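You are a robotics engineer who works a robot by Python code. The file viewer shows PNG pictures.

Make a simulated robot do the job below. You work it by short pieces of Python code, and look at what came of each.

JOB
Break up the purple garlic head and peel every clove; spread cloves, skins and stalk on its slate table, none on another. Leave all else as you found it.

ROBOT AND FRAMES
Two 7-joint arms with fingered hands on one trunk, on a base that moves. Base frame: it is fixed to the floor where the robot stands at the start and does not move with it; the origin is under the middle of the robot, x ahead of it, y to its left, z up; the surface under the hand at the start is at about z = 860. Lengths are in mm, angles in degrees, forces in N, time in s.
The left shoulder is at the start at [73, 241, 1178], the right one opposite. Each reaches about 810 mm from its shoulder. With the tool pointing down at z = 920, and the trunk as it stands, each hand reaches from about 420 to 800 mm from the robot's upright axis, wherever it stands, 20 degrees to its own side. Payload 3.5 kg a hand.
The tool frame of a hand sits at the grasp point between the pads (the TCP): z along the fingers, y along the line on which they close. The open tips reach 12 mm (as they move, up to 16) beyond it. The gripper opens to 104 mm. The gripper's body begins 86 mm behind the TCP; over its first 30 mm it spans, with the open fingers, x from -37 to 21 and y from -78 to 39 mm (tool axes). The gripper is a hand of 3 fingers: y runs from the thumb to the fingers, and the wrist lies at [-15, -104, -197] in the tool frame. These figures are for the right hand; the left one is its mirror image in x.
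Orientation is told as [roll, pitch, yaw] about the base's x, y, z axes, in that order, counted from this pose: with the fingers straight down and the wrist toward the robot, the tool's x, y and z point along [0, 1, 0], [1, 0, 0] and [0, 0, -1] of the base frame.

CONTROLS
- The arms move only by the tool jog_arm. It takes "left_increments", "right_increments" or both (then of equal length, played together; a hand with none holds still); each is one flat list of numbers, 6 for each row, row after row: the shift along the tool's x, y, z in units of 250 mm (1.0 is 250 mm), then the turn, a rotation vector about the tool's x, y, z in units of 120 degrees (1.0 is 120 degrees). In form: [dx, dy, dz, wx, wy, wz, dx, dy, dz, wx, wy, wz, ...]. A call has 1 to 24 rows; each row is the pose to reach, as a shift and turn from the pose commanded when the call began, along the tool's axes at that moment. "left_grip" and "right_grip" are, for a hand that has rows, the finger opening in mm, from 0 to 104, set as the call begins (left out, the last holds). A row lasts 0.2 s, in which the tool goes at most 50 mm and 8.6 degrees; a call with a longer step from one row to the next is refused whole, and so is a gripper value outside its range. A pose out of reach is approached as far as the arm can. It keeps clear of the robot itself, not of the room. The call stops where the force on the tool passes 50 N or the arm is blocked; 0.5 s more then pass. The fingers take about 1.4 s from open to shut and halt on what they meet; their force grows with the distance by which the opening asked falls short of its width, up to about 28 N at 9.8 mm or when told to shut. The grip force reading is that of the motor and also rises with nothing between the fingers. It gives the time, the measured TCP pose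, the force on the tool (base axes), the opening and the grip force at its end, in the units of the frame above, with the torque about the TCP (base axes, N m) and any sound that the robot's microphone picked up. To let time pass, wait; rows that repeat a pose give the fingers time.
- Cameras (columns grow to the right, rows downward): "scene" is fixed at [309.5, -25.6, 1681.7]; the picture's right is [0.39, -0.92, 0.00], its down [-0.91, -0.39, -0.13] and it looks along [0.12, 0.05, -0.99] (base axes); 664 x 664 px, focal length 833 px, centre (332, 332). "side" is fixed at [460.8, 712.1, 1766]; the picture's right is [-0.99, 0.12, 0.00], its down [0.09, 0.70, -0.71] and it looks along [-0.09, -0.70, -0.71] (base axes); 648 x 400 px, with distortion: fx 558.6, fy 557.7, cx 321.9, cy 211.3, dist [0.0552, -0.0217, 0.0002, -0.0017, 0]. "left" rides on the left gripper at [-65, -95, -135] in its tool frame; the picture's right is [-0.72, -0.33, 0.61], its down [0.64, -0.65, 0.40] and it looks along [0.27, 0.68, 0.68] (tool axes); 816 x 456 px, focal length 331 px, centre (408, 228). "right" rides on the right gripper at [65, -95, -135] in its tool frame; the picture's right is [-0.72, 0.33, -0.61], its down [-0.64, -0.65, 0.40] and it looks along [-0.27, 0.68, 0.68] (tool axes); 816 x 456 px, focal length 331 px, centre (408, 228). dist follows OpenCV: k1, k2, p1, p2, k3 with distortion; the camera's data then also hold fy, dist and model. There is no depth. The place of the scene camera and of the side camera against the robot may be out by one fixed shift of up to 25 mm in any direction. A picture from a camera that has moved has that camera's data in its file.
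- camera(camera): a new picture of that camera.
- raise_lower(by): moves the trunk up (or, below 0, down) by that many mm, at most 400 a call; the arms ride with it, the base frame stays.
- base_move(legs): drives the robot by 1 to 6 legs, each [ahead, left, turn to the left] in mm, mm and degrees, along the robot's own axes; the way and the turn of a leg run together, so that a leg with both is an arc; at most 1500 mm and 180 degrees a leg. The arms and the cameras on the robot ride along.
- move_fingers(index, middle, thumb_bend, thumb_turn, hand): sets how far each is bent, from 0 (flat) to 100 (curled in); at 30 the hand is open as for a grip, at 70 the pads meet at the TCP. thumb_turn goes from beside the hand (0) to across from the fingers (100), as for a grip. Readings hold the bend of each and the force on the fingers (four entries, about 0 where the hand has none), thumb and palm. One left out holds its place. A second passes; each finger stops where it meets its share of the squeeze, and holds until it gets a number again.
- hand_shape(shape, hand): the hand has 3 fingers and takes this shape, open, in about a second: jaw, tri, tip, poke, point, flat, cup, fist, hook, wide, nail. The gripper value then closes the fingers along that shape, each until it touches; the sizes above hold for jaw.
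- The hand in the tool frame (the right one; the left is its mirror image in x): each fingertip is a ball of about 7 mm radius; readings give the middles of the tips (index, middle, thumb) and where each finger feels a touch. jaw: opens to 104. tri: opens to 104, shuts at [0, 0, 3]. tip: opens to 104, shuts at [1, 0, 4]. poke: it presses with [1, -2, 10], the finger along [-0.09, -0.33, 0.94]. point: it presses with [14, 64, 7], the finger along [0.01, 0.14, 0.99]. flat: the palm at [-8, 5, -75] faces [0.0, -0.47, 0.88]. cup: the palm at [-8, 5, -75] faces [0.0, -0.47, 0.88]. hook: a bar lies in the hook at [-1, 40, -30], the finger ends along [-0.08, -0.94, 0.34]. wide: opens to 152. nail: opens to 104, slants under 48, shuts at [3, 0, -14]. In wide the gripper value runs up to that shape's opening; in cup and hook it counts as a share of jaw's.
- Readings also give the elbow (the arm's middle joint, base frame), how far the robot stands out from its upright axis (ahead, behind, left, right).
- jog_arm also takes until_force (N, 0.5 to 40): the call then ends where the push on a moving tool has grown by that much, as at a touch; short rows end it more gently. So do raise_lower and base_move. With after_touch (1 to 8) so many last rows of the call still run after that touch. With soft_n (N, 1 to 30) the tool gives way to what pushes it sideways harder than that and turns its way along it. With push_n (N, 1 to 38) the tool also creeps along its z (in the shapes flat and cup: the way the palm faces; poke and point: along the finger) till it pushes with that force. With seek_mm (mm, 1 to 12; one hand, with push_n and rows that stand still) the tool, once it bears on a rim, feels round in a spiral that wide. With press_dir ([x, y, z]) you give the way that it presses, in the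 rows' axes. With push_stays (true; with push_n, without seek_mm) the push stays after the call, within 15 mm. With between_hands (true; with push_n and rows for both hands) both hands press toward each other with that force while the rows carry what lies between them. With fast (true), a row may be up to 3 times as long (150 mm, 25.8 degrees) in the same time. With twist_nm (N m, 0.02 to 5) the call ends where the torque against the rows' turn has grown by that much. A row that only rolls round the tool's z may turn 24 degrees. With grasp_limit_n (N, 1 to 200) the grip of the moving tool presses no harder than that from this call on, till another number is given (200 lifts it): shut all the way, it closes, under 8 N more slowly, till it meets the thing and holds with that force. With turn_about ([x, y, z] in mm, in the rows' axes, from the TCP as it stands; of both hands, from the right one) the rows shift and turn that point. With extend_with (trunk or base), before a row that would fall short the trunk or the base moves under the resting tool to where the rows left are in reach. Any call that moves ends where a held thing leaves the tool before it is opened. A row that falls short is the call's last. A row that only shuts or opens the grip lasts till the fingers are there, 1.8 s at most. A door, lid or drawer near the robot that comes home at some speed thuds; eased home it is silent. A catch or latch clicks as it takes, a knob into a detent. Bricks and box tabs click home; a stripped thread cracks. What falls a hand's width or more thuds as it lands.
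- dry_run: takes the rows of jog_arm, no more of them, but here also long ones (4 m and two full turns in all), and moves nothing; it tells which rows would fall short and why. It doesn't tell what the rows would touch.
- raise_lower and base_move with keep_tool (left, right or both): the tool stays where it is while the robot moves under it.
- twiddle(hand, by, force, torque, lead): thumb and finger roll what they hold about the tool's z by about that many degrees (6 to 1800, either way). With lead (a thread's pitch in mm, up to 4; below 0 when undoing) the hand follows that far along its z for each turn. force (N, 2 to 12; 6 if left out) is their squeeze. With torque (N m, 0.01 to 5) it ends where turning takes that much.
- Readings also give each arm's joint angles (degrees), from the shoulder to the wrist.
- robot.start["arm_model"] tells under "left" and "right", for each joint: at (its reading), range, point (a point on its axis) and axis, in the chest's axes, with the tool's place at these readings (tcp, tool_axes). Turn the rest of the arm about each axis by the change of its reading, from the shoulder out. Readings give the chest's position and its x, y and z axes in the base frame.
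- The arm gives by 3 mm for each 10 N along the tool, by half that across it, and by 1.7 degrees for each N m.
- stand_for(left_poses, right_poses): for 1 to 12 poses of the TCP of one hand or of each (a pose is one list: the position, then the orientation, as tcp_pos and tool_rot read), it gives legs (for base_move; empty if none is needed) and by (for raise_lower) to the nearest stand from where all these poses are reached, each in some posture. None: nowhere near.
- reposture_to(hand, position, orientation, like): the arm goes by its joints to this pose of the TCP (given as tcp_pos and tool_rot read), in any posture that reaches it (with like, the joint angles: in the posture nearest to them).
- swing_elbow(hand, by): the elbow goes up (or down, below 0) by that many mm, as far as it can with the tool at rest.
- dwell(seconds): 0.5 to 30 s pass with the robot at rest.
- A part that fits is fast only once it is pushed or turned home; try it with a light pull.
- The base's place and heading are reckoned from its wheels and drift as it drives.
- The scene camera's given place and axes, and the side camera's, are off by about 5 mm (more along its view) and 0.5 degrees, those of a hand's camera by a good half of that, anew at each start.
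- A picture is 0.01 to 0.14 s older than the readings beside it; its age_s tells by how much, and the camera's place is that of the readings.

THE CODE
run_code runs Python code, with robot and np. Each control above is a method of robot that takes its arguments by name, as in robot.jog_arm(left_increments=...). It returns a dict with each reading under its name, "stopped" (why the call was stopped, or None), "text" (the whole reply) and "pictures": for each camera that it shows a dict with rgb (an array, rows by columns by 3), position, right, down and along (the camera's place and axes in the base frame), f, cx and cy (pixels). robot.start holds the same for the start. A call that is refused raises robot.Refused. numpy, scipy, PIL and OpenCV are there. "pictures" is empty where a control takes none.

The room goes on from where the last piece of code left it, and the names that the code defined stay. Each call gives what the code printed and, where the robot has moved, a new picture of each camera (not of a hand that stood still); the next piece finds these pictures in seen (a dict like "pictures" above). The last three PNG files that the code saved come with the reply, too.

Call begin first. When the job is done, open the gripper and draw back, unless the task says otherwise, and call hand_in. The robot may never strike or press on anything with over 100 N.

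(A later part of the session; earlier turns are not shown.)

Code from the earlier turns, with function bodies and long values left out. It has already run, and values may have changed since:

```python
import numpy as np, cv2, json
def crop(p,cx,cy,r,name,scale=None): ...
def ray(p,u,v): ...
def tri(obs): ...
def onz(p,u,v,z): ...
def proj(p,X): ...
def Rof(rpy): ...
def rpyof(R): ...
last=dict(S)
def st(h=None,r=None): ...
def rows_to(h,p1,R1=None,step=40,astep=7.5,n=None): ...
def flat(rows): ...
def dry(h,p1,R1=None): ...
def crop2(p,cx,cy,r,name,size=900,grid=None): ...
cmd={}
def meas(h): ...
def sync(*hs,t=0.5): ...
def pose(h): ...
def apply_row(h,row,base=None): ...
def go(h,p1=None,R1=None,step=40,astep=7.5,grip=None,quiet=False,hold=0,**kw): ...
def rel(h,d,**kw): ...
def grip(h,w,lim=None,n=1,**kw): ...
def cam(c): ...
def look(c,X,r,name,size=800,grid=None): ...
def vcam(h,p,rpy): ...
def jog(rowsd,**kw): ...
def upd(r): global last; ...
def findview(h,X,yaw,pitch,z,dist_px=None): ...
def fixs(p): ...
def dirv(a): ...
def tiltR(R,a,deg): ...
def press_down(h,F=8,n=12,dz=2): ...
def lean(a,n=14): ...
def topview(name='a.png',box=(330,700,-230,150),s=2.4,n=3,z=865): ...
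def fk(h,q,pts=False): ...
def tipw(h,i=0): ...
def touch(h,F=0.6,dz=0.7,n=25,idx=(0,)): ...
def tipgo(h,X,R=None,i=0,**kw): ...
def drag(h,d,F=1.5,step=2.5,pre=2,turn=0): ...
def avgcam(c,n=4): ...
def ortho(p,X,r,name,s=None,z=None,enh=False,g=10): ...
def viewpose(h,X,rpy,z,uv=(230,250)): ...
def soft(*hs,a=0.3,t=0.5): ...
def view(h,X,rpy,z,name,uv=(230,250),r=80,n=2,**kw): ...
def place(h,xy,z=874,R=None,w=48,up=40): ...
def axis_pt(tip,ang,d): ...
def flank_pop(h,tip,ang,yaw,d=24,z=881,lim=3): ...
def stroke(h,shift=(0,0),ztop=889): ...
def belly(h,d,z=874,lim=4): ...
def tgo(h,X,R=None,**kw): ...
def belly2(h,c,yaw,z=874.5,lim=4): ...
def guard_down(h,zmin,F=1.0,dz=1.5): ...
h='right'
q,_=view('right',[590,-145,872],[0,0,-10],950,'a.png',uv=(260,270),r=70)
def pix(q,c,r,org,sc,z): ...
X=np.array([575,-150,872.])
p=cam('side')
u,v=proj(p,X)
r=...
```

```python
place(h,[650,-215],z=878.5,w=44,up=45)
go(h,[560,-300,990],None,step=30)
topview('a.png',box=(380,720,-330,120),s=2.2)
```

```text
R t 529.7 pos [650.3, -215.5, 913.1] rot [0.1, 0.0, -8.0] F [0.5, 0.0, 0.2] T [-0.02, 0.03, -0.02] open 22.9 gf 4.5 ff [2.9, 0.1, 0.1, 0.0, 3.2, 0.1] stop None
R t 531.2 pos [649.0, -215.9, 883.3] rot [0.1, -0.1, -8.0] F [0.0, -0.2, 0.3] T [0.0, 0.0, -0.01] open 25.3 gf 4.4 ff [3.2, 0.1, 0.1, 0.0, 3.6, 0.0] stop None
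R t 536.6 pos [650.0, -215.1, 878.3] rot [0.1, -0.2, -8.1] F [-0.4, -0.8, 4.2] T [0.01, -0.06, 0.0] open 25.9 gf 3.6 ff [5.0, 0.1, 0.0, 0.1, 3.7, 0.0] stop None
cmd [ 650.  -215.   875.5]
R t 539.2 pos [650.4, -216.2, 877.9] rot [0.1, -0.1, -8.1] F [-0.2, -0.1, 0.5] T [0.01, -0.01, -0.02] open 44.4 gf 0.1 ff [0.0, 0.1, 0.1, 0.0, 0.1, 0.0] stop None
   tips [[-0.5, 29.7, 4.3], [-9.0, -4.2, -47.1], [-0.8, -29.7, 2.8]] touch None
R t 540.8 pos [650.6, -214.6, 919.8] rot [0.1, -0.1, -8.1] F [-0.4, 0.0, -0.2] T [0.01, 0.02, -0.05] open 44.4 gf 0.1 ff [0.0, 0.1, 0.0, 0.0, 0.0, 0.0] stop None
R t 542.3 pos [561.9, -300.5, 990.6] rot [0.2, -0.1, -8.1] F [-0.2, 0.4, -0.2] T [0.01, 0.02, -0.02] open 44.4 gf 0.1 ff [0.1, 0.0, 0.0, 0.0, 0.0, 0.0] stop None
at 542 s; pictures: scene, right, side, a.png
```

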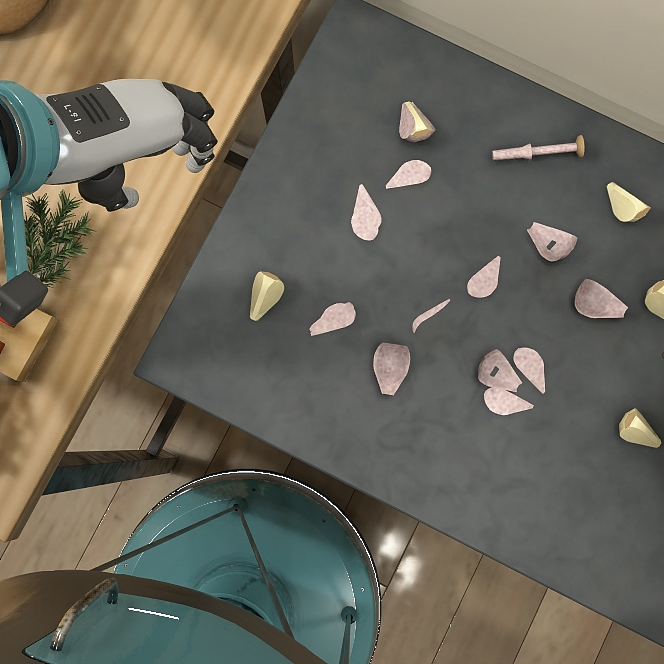

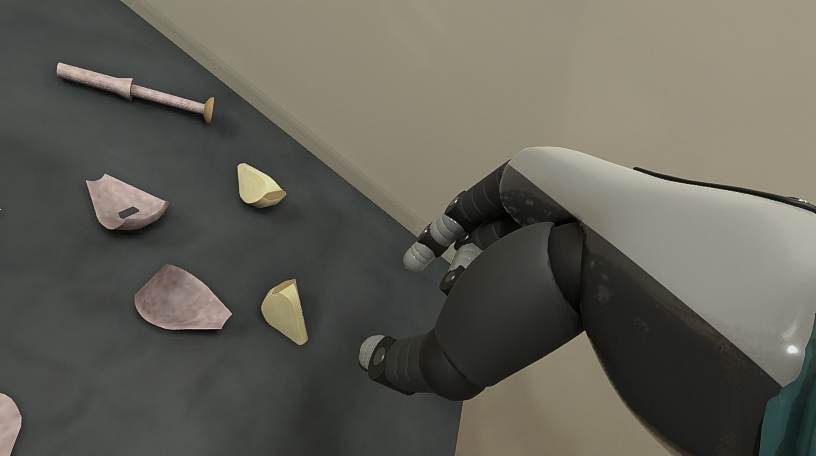

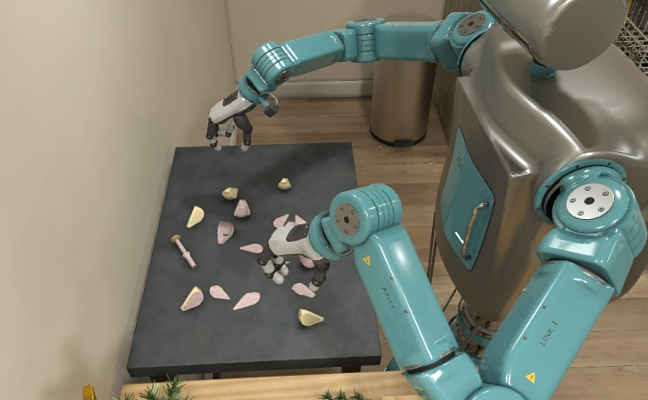

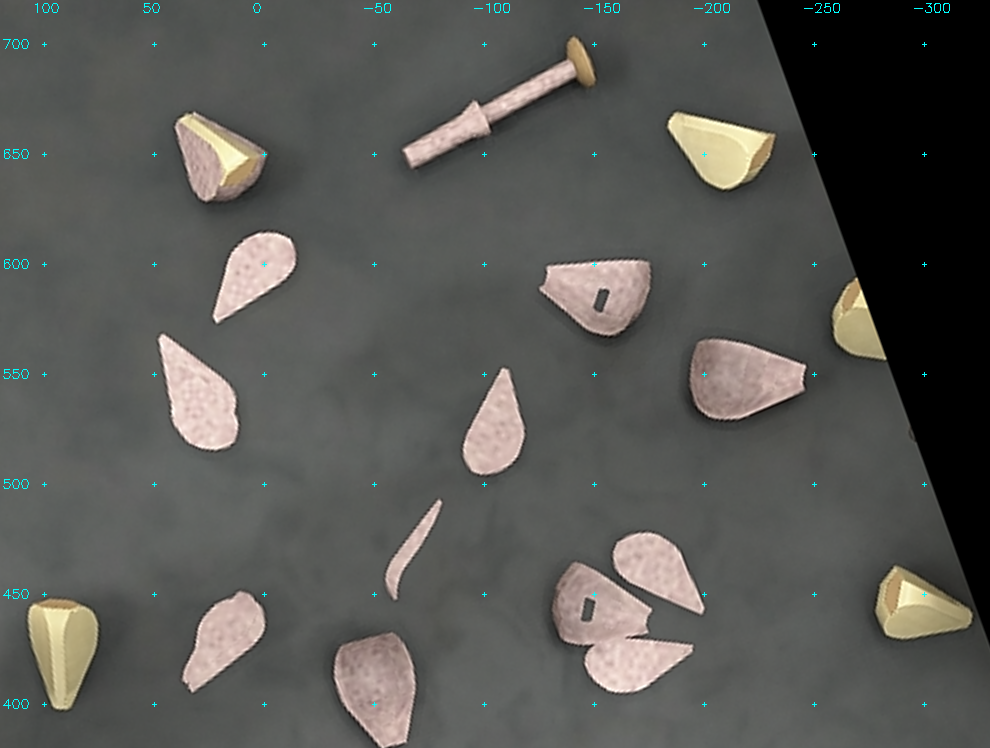

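```python
h='left'
upd(robot.hand_shape(shape='tip',hand='left'))
grip(h,44,n=3)
print(dry(h,[650,22,881],[0,0,-50]))
XB=np.array([648,20,875.])
go(h,[580,70,1000],[0,0,-50],step=30)
print(last['left_elbow'],last.get('left_joints'))
go(h,[650,22,940],[0,0,-50],step=25); soft(h)
q1=avgcam(h,2); q1['rgb']=q1['rgb'].astype(np.uint8); u,v=proj(q1,XB); crop2(q1,u,v,60,'a.png',grid=20)
print(q1['position'])
topview('b.png',box=(590,710,-40,80),s=7)
```

```text
L t 545.2 pos [450.4, 169.1, 1088.3] rot [0.3, -0.4, -30.0] F [0.1, 0.4, 0.9] T [0.0, -0.02, -0.01] open 44.7 gf 0.1 ff [0.0, 0.0, 0.0, 0.0, 0.0, 0.0] stop None
   tips [[1.1, 28.8, 4.0], [9.7, -4.6, -46.1], [0.1, -29.4, 3.3]] touch None
left [650, 22, 881] every row is in reach
left fingertips at the last pose, as now bent (base frame): [[670.0, -1.0, 877.0], [656.0, 30.0, 928.0], [633.0, 44.0, 878.0]]
{'stopped': None, 'text': 'every row is in reach\nleft fingertips at the last pose, as now bent (base frame): [[670.0, -1.0, 877.0], [656.0, 30.0, 928.0], [633.0, 44.0, 878.0]]', 'every row is in reach': '', 'left fingertips at the last pose, as now bent (base frame)': [[670.0, -1.0, 877.0], [656.0, 30.0, 928.0], [633.0, 44.0, 878.0]], 'pictures': {}}
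L t 547.1 pos [581.2, 69.5, 1000.2] rot [0.2, -0.1, -50.1] F [0.4, 1.0, 0.1] T [0.01, -0.03, -0.01] open 44.6 gf 0.1 ff [0.1, 0.0, 0.1, 0.0, 0.1, 0.0] stop None
[320.4, 327.2, 1116.5] None
L t 548.6 pos [651.6, 20.9, 940.0] rot [0.2, -0.1, -49.9] F [-0.1, 0.1, -0.2] T [0.0, 0.01, 0.0] open 44.6 gf 0.1 ff [0.0, 0.0, 0.0, 0.0, 0.0, 0.0] stop None
a.png origin 419 256 scale 7.5
[ 538.5   52.6 1072.1]
at 549 s; pictures: scene, left, side, a.png, b.png
```

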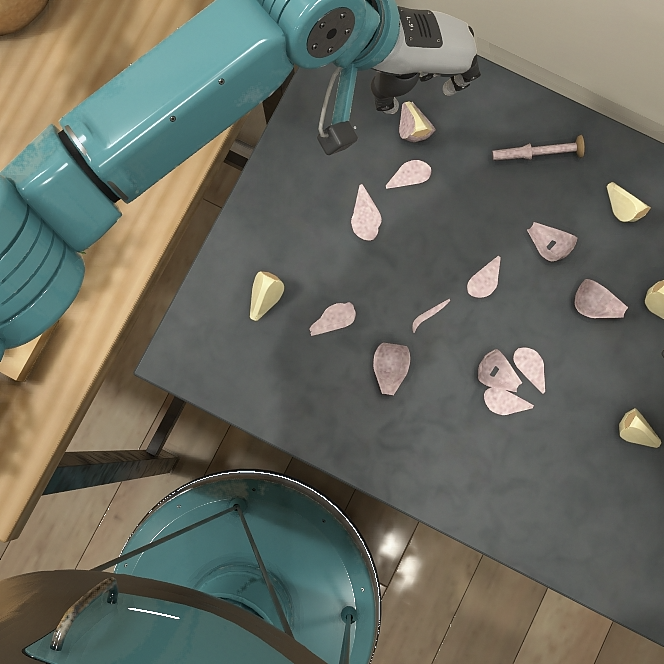

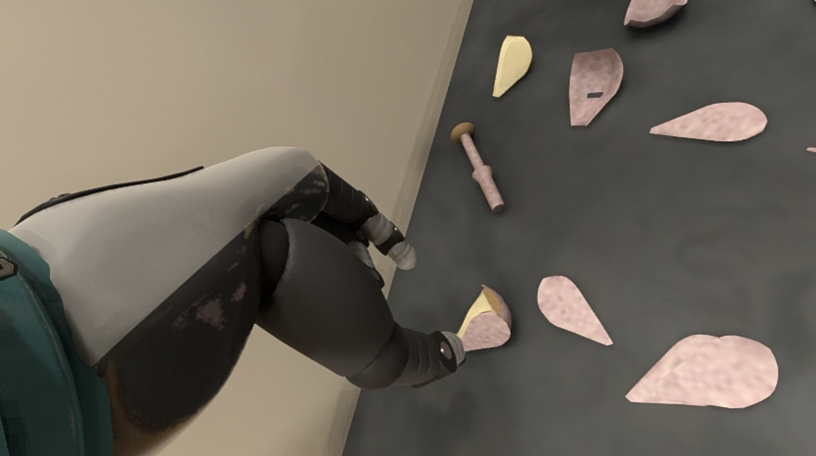

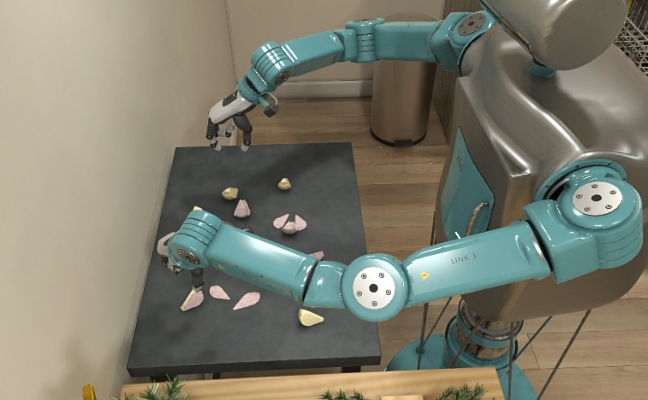

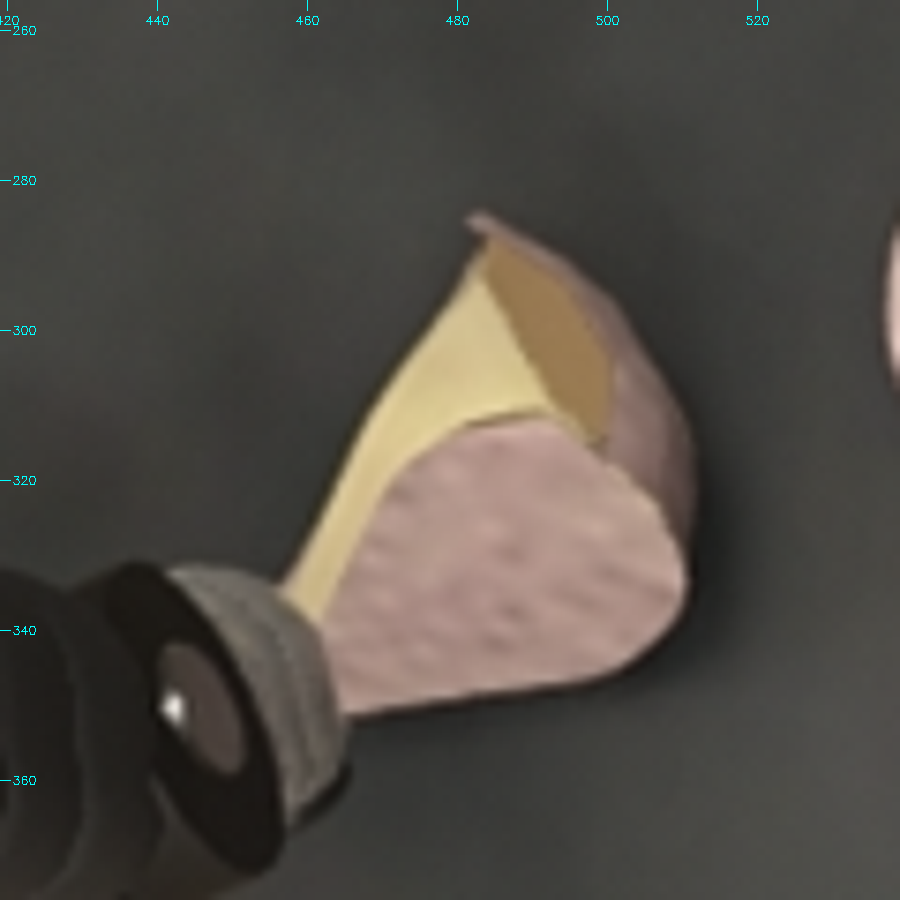

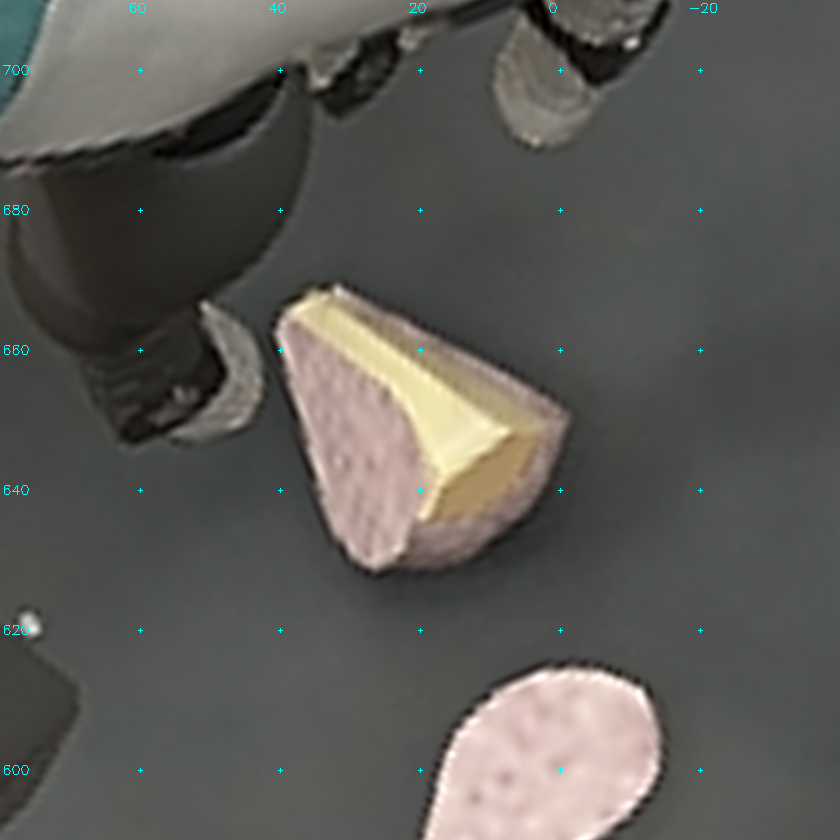

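```python
ps=fixs(cam('scene'))
def tv(c,r,box=(590,710,-40,80),s=7,z=865): return proj(ps,[box[1]-r/s,box[3]-c/s,z])
def cr(c,r,org,sc): return (org[0]+c/sc,org[1]+r/sc)
for nm,a,b in [('root near',(555,410),(440,480)),('root far',(482,265),(512,430)),('boat far corner',(470,213),(570,415))]:
    print(nm,tri([(q1,*cr(*a,(419,256),7.5)),(ps,*tv(*b))]))
for z in (875,880,885): print(onz(ps,*tv(308,302),z))
```

```text
root near (array([635.6,  16.4, 880.4]), [0.3, 0.3])
root far (array([640.2,   6.1, 886.9]), [0.5, 0.5])
boat far corner (array([647.2,  -1.3, 876.4]), [1.2, 1.2])
[662.58758173  35.19986999 875.        ]
[660.43320227  34.81063068 880.        ]
[658.27882281  34.42139137 885.        ]
at 549 s; pictures: none, as the robot has not moved
```

```python
r=flank_pop(h,(660,35),46,-46,d=21,z=881,lim=3)
print(r['text'][-400:])
```

```text
L t 549.8 pos [645.1, 17.5, 919.6] rot [0.4, -0.2, -46.2] F [-0.5, -0.3, -0.3] T [0.0, -0.02, -0.01] open 44.6 gf 0.0 ff [0.0, 0.0, 0.0, 0.0, 0.0, 0.0] stop None
L t 551.7 pos [646.8, 18.7, 879.8] rot [0.4, -0.2, -46.2] F [0.2, 0.1, -0.1] T [0.0, -0.04, -0.01] open 44.6 gf 0.1 ff [0.0, 0.1, 0.0, 0.0, 0.1, 0.0] stop None
a.png origin 355 227 scale 5.714285714285714
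   NOTE 553.6 ['heard: pop']
L t 553.6 pos [646.2, 18.3, 881.4] rot [0.4, -0.3, -46.2] F [0.3, -0.6, 3.0] T [-0.03, -0.01, -0.02] open 13.4 gf 3.2 ff [3.8, 0.0, 0.1, 0.0, 3.2, 0.1] stop None
   tips [[-1.4, 14.9, 4.7], [8.9, -2.4, -52.0], [-0.6, -18.0, 2.4]] touch [[-2.4, 10.9, 6.9], None, [-3.2, -12.8, 6.1]]
b.png origin 358 229 scale 5.714285714285714
 angles: [62.3, 52.5, -54.4, 102.9, 43.8, -77.3, 50.7]
right_elbow: [232.9, -465.6, 1140.6]
left joints allow a turn about the tool's z of: [0.0, -70.0]
trunk travel left (down, up): [-334.0, 420.0]
robot x, y, heading: [1.0, 0.6, 0.2]
stands out: [691.0, 240.0, 306.0, 542.0]
chest position: [36.1, 0.7, 1239.7]
chest axes: [[0.9948, 0.0, -0.1015], [0.0, 1.0, 0.0], [0.1015, 0.0, 0.9948]]
heard: pop
at 554 s; pictures: scene, left, side, a.png, b.png
```

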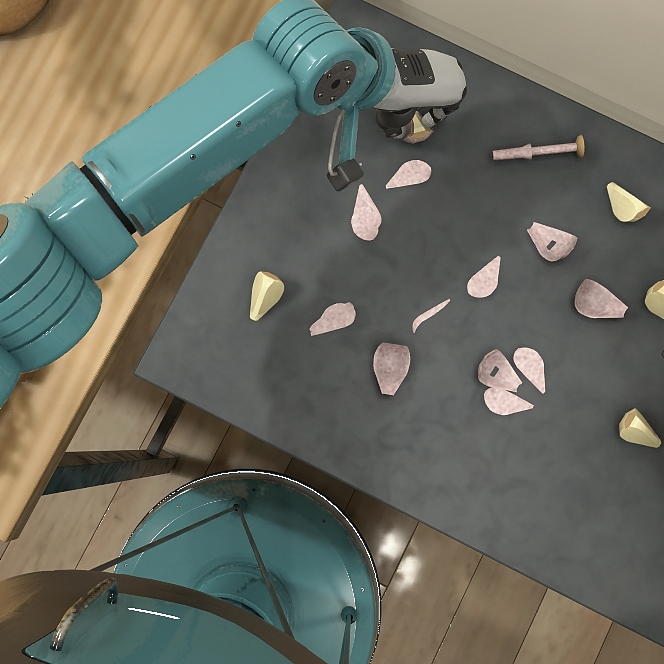

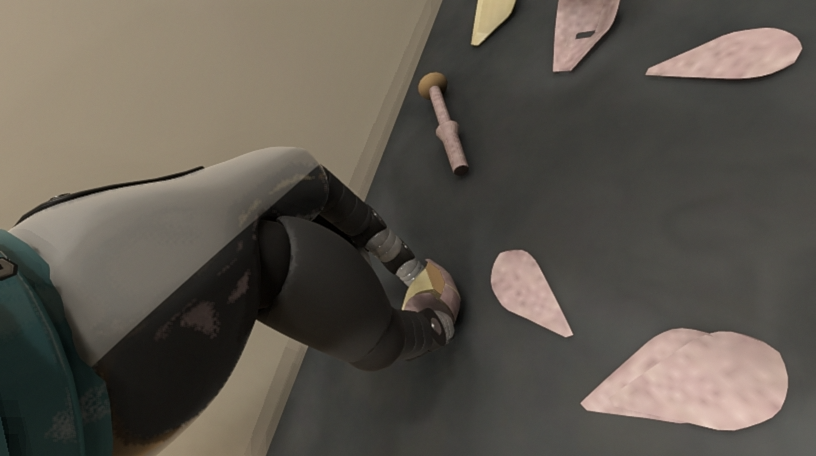

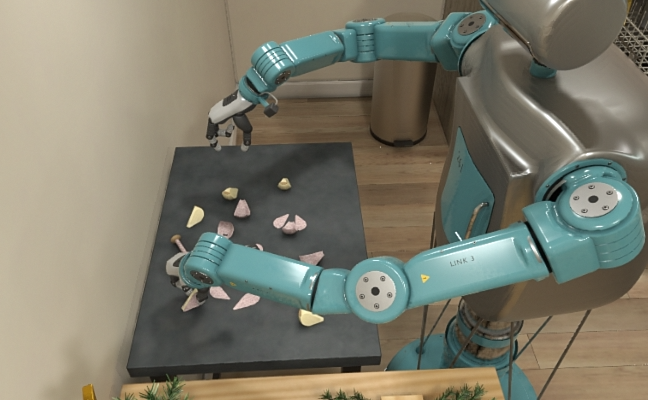

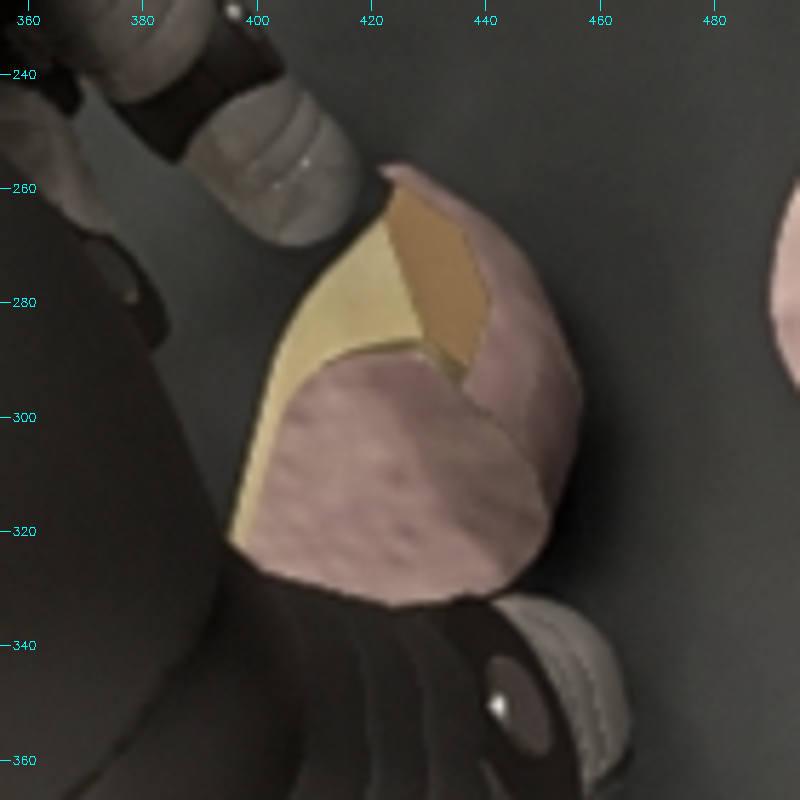

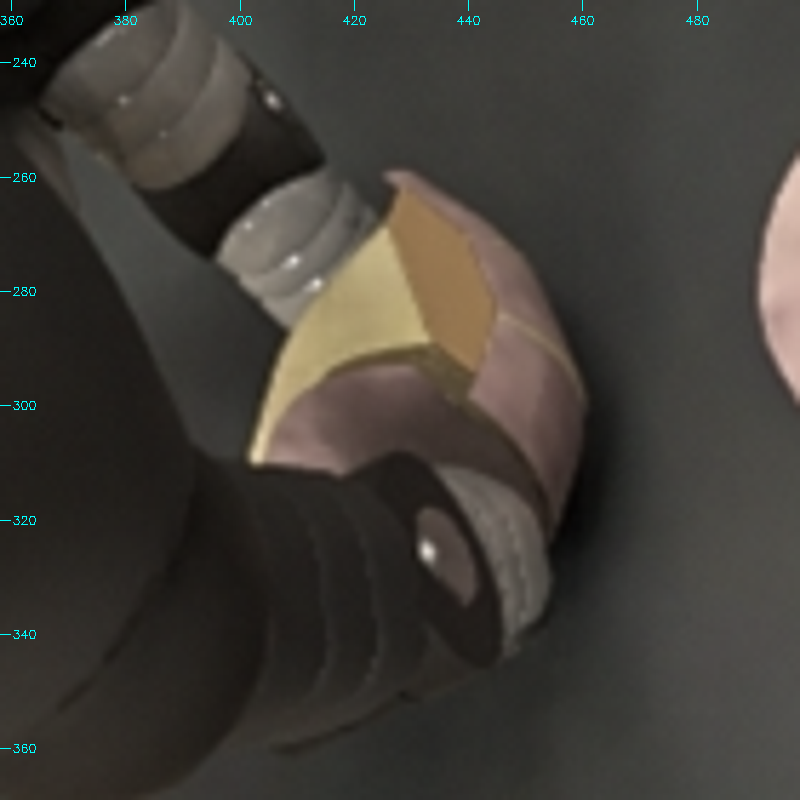

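```python
stroke(h,shift=(-1,1),ztop=888)
```

```text
L t 555.2 pos [645.8, 19.8, 880.7] rot [0.3, -0.1, -46.1] F [0.8, 0.0, -0.2] T [0.01, -0.02, -0.01] open 34.2 gf 0.0 ff [0.0, 0.1, 0.1, 0.1, 0.0, 0.0] stop None
   tips [[0.0, 24.9, 4.2], [8.7, -3.9, -47.5], [0.7, -26.2, 2.9]] touch None
L t 555.9 pos [645.6, 19.7, 885.9] rot [0.3, -0.1, -46.1] F [0.4, 0.6, -1.1] T [0.01, 0.0, -0.01] open 34.2 gf 0.1 ff [0.0, 0.0, 0.0, 0.1, 0.0, 0.0] stop None
a.png origin 363 232 scale 5.714285714285714
L t 557.7 pos [645.6, 19.8, 886.2] rot [0.3, -0.1, -46.1] F [-1.1, 1.1, 0.3] T [0.01, 0.0, -0.01] open 11.7 gf 1.8 ff [1.3, 0.0, 0.1, 0.0, 1.4, 0.1] stop None
   tips [[-0.4, 11.6, 4.3], [8.4, -4.0, -51.1], [0.6, -13.3, 2.6]] touch [[-2.7, 7.6, 6.8], None, [-2.6, -8.2, 5.5]]
b.png origin 364 231 scale 5.714285714285714
L t 560.0 pos [645.3, 21.8, 883.3] rot [0.4, -0.1, -46.2] F [-0.3, 0.4, 0.0] T [0.0, 0.02, -0.02] open 18.8 gf 0.0 ff [0.0, 0.1, 0.0, 0.0, 0.0, 0.0] stop None
L t 561.5 pos [645.3, 19.3, 878.9] rot [0.3, -0.1, -46.2] F [-0.3, -0.1, 0.0] T [-0.01, 0.0, 0.0] open 23.8 gf 0.1 ff [0.0, 0.0, 0.0, 0.1, 0.1, 0.0] stop None
L t 563.0 pos [645.0, 20.0, 876.6] rot [0.3, -0.2, -46.2] F [0.3, -0.8, 0.2] T [-0.02, -0.01, 0.02] open 29.7 gf 0.1 ff [0.1, 0.0, 0.0, 0.1, 0.0, 0.0] stop None
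L t 563.9 pos [643.9, 20.0, 873.9] rot [0.4, -0.2, -46.3] F [0.1, 1.0, 0.4] T [0.02, 0.02, 0.01] open 31.7 gf 0.1 ff [0.0, 0.1, 0.0, 0.0, 0.0, 0.1] stop None
c.png origin 348 224 scale 5.714285714285714
at 564 s; pictures: scene, left, side, a.png, b.png, c.png
```

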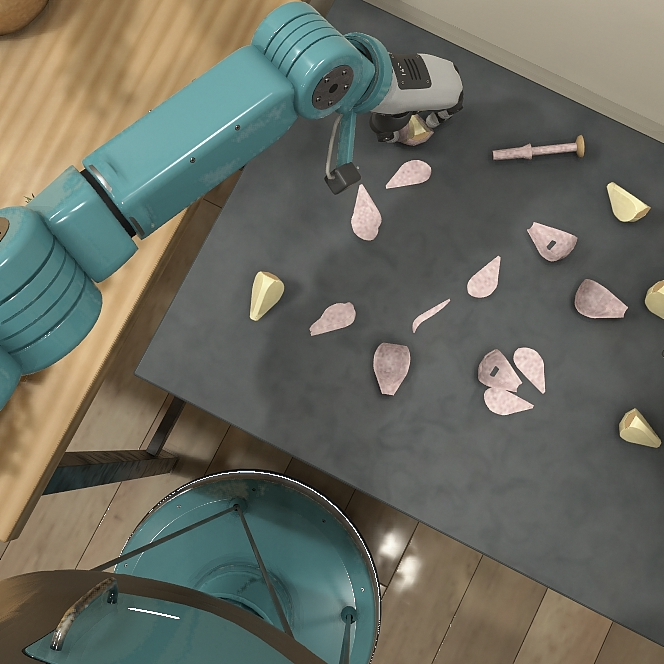

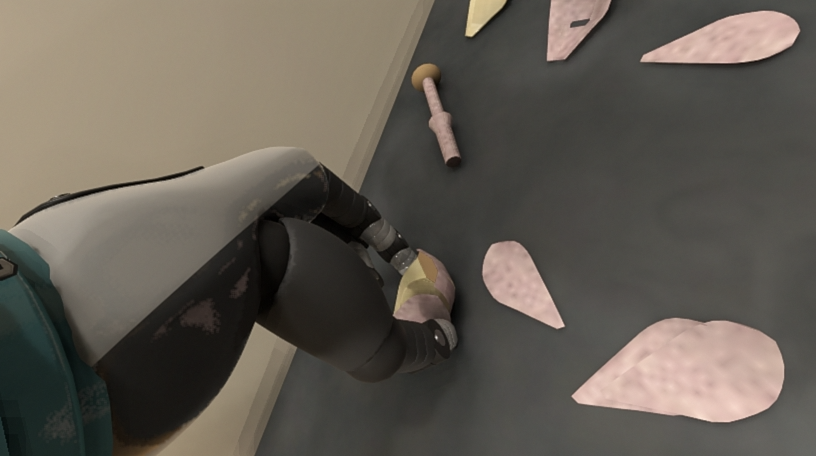

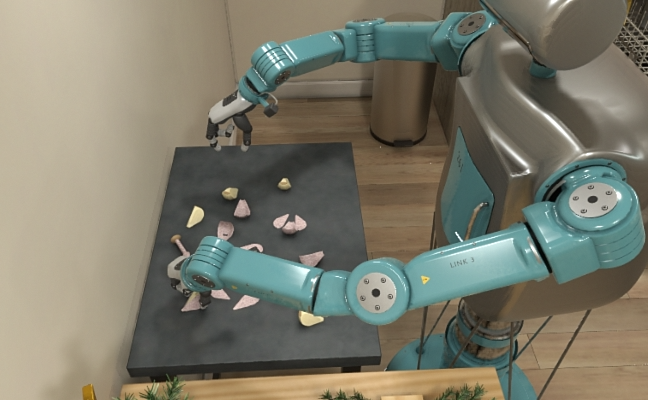

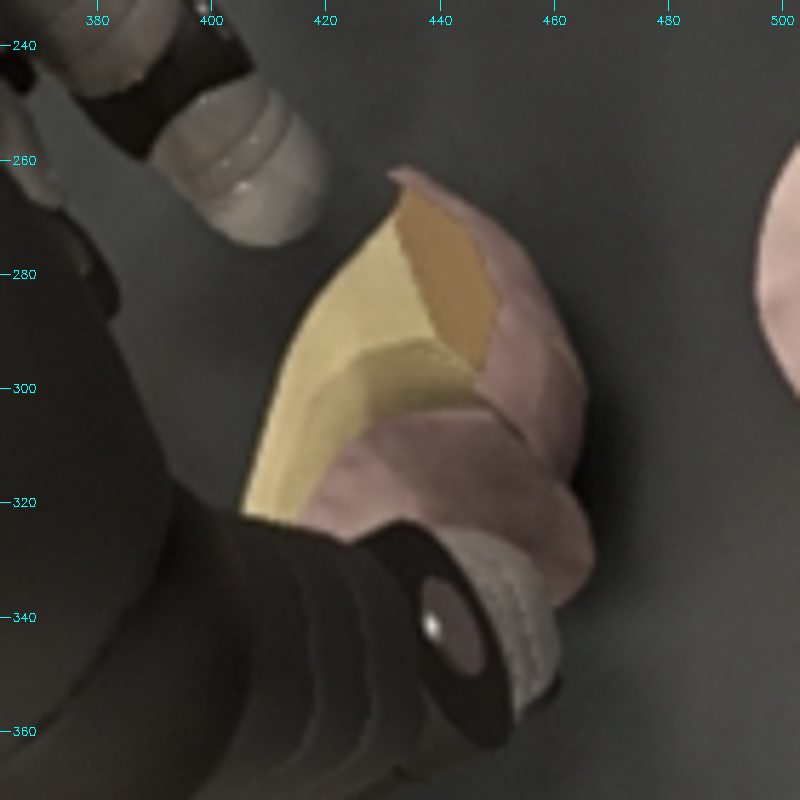

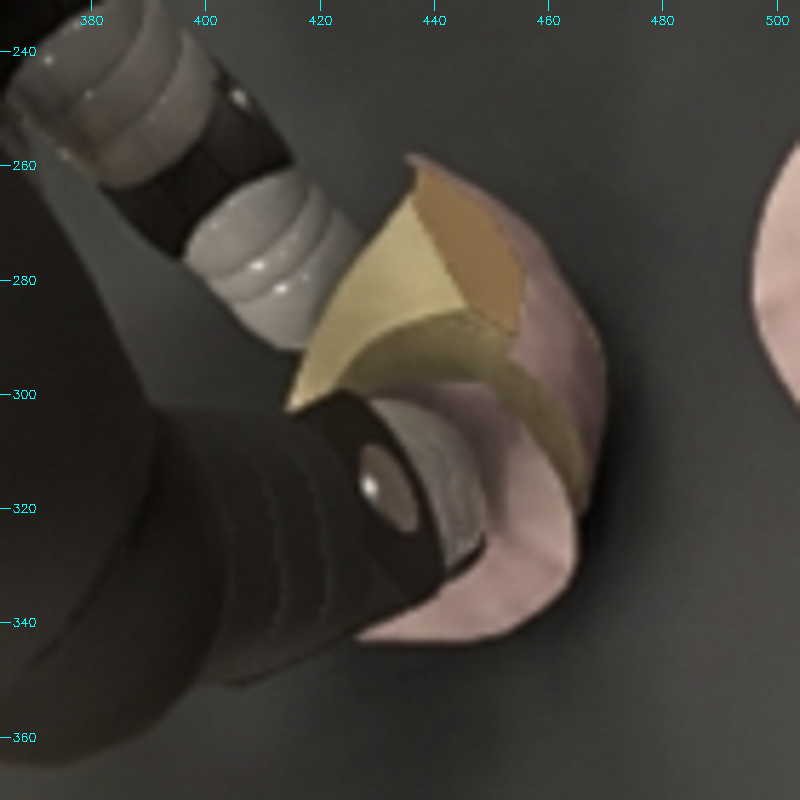

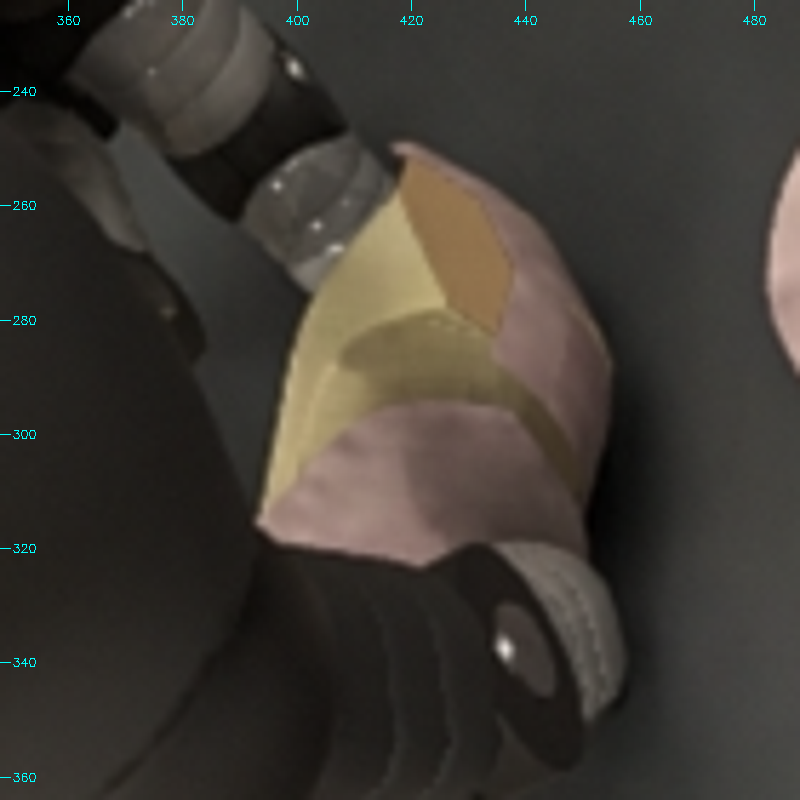

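```python
grip(h,44,n=3)
look(h,XB,70,'a.png',grid=20)
rel(h,[0,0,45],step=6)
q1,_=view(h,[642,24,872],[0,0,-46],935,'b.png',uv=(270,260),r=60)
topview('c.png',box=(590,710,-40,80),s=7)
```

```text
L t 565.1 pos [643.8, 19.9, 874.0] rot [0.3, -0.2, -46.3] F [-0.4, -0.2, 0.0] T [-0.02, -0.01, 0.03] open 43.0 gf 0.0 ff [0.0, 0.1, 0.0, 0.0, 0.1, 0.0] stop None
   tips [[-0.5, 29.4, 4.6], [7.2, -4.3, -47.9], [0.8, -29.5, 3.1]] touch None
a.png origin 340 220 scale 5.714285714285714
L t 567.1 pos [645.3, 20.6, 919.3] rot [0.4, -0.1, -46.2] F [0.3, -0.1, -0.6] T [0.0, 0.01, 0.01] open 43.0 gf 0.0 ff [0.1, 0.1, 0.0, 0.0, 0.0, 0.0] stop None
L t 568.4 pos [683.1, 65.9, 935.4] rot [0.4, -0.1, -46.3] F [-0.4, 0.0, 0.6] T [-0.03, 0.01, 0.0] open 43.0 gf 0.0 ff [0.0, 0.0, 0.0, 0.0, 0.0, 0.0] stop None
b.png origin 486 200 scale 7.5
at 569 s; pictures: scene, left, side, a.png, b.png, c.png
```

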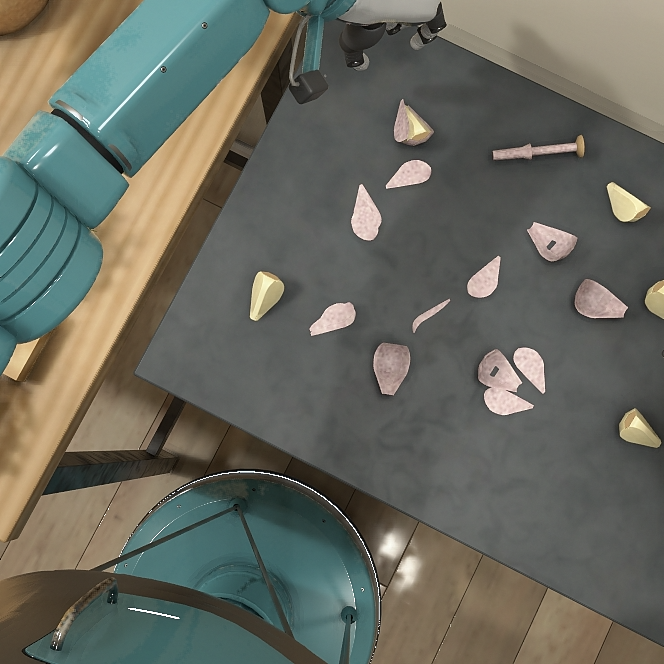

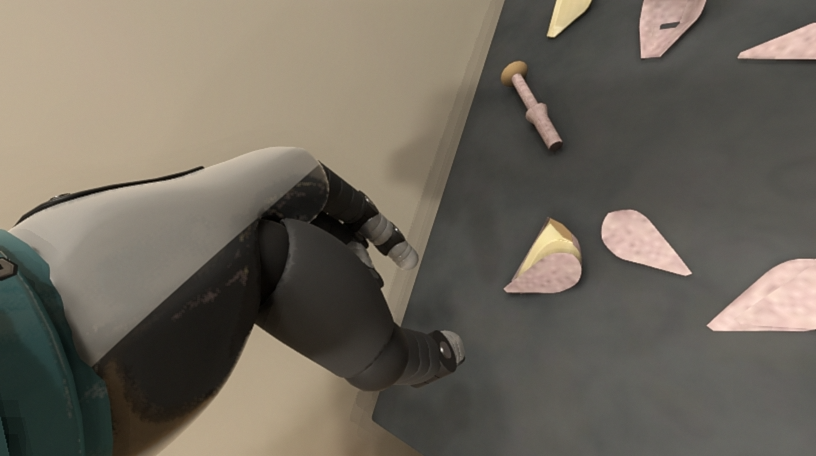

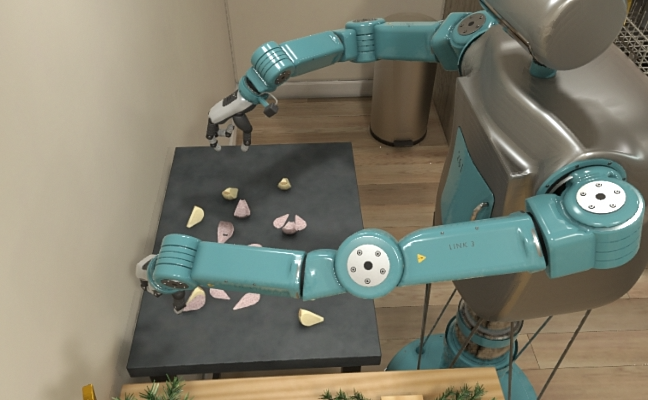

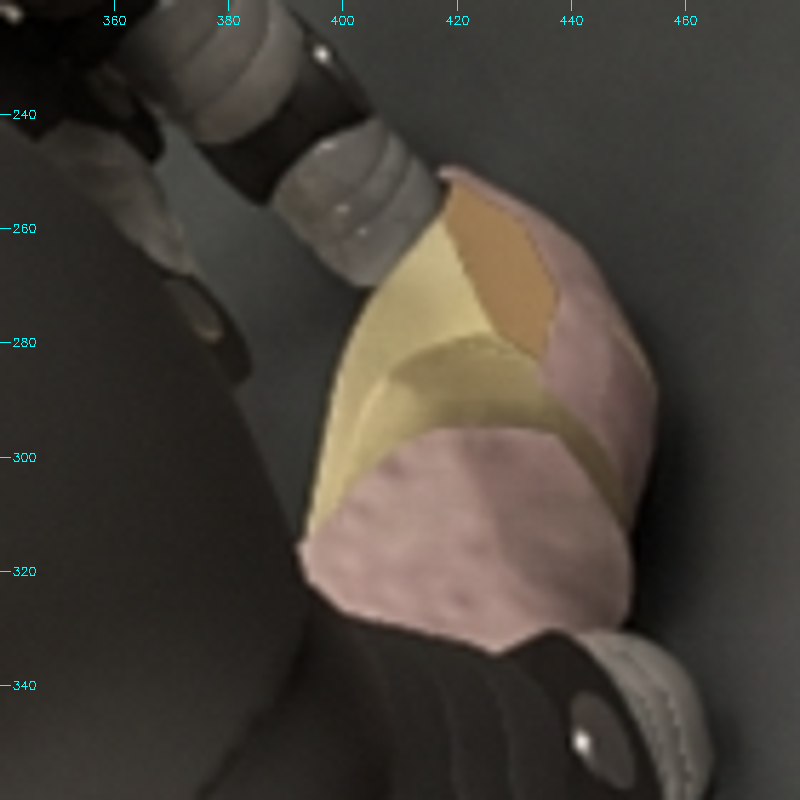

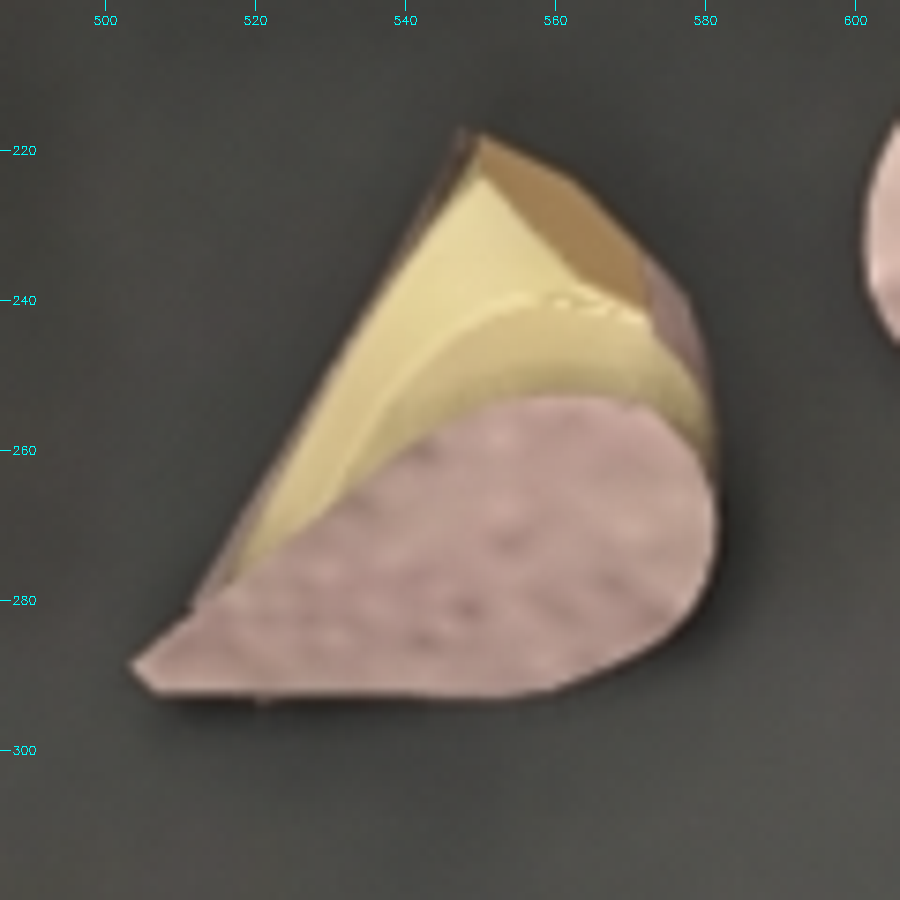

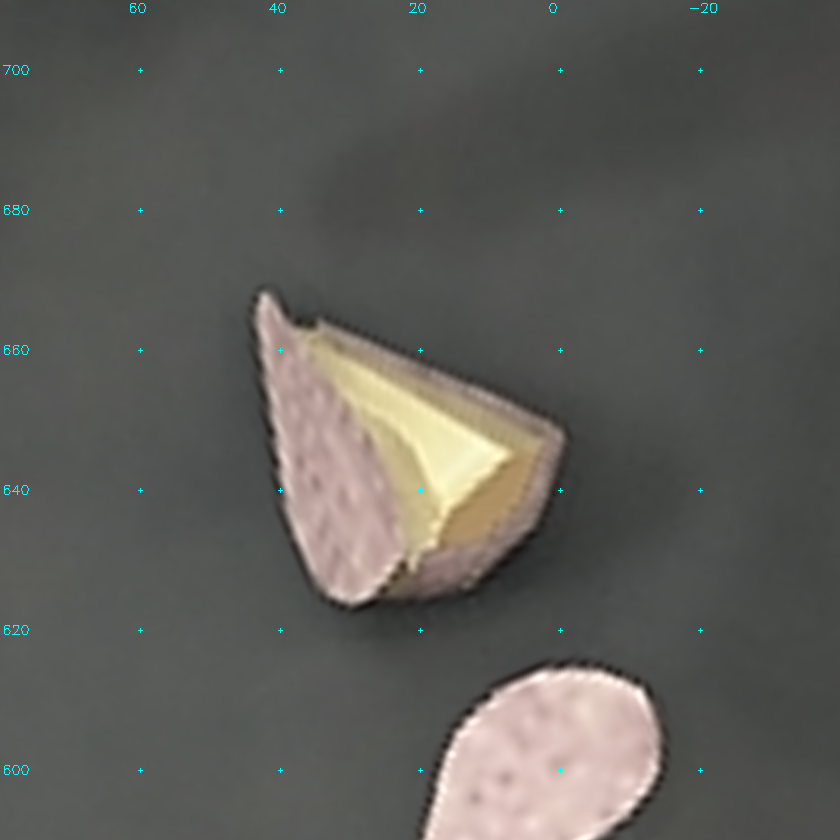

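```python
go(h,[655,20,925],[0,0,-46],grip=48,hold=2,step=20); soft(h)
tipgo(h,[640.5,32,895],i=2,step=10,hold=1)
XB=np.array([642,26,872.])
look(h,XB,70,'a.png',grid=20)
tipgo(h,[640.5,32,885],i=2,step=5)
guard_down(h,879,F=1.5,dz=2)
look(h,XB,70,'b.png',grid=20)
guard_down(h,873,F=2.0,dz=1.5)
look(h,XB,70,'c.png',grid=20)
```

```text
L t 570.1 pos [655.7, 19.2, 924.2] rot [0.0, 0.0, -46.1] F [0.2, -0.4, 0.2] T [0.04, -0.02, 0.04] open 47.1 gf 0.0 ff [0.1, 0.0, 0.1, 0.0, 0.0, 0.1] stop None
L t 571.8 pos [662.1, 8.1, 897.5] rot [0.0, -0.1, -46.3] F [0.4, -0.6, -0.1] T [0.01, 0.0, -0.02] open 47.3 gf 0.0 ff [0.0, 0.1, 0.1, 0.0, 0.0, 0.0] stop None
a.png origin 395 274 scale 5.714285714285714
L t 574.3 pos [661.2, 8.4, 887.9] rot [-0.1, -0.2, -46.1] F [0.1, 0.4, 0.0] T [-0.04, -0.01, -0.02] open 47.3 gf 0.2 ff [0.1, 0.1, 0.0, 0.0, 0.1, 0.0] stop None
L t 576.8 pos [660.3, 9.5, 880.9] rot [-0.2, 0.0, -46.2] F [0.0, 0.7, 0.4] T [0.01, 0.0, 0.01] open 47.4 gf 0.0 ff [0.0, 0.1, 0.1, 0.0, 0.0, 0.1] stop None
   cmd [663.    9.1 880.1] None
b.png origin 378 265 scale 5.714285714285714
L t 578.9 pos [659.2, 9.2, 876.5] rot [0.0, 0.1, -46.1] F [-0.1, -0.4, 0.1] T [0.02, 0.01, 0.01] open 47.4 gf 0.0 ff [0.1, 0.0, 0.0, 0.0, 0.3, 0.0] stop None
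   cmd [663.    9.1 874.1] [None, None, [-2.2, -26.7, 7.7]]
c.png origin 367 261 scale 5.714285714285714
at 579 s; pictures: scene, left, side, a.png, b.png, c.png
```

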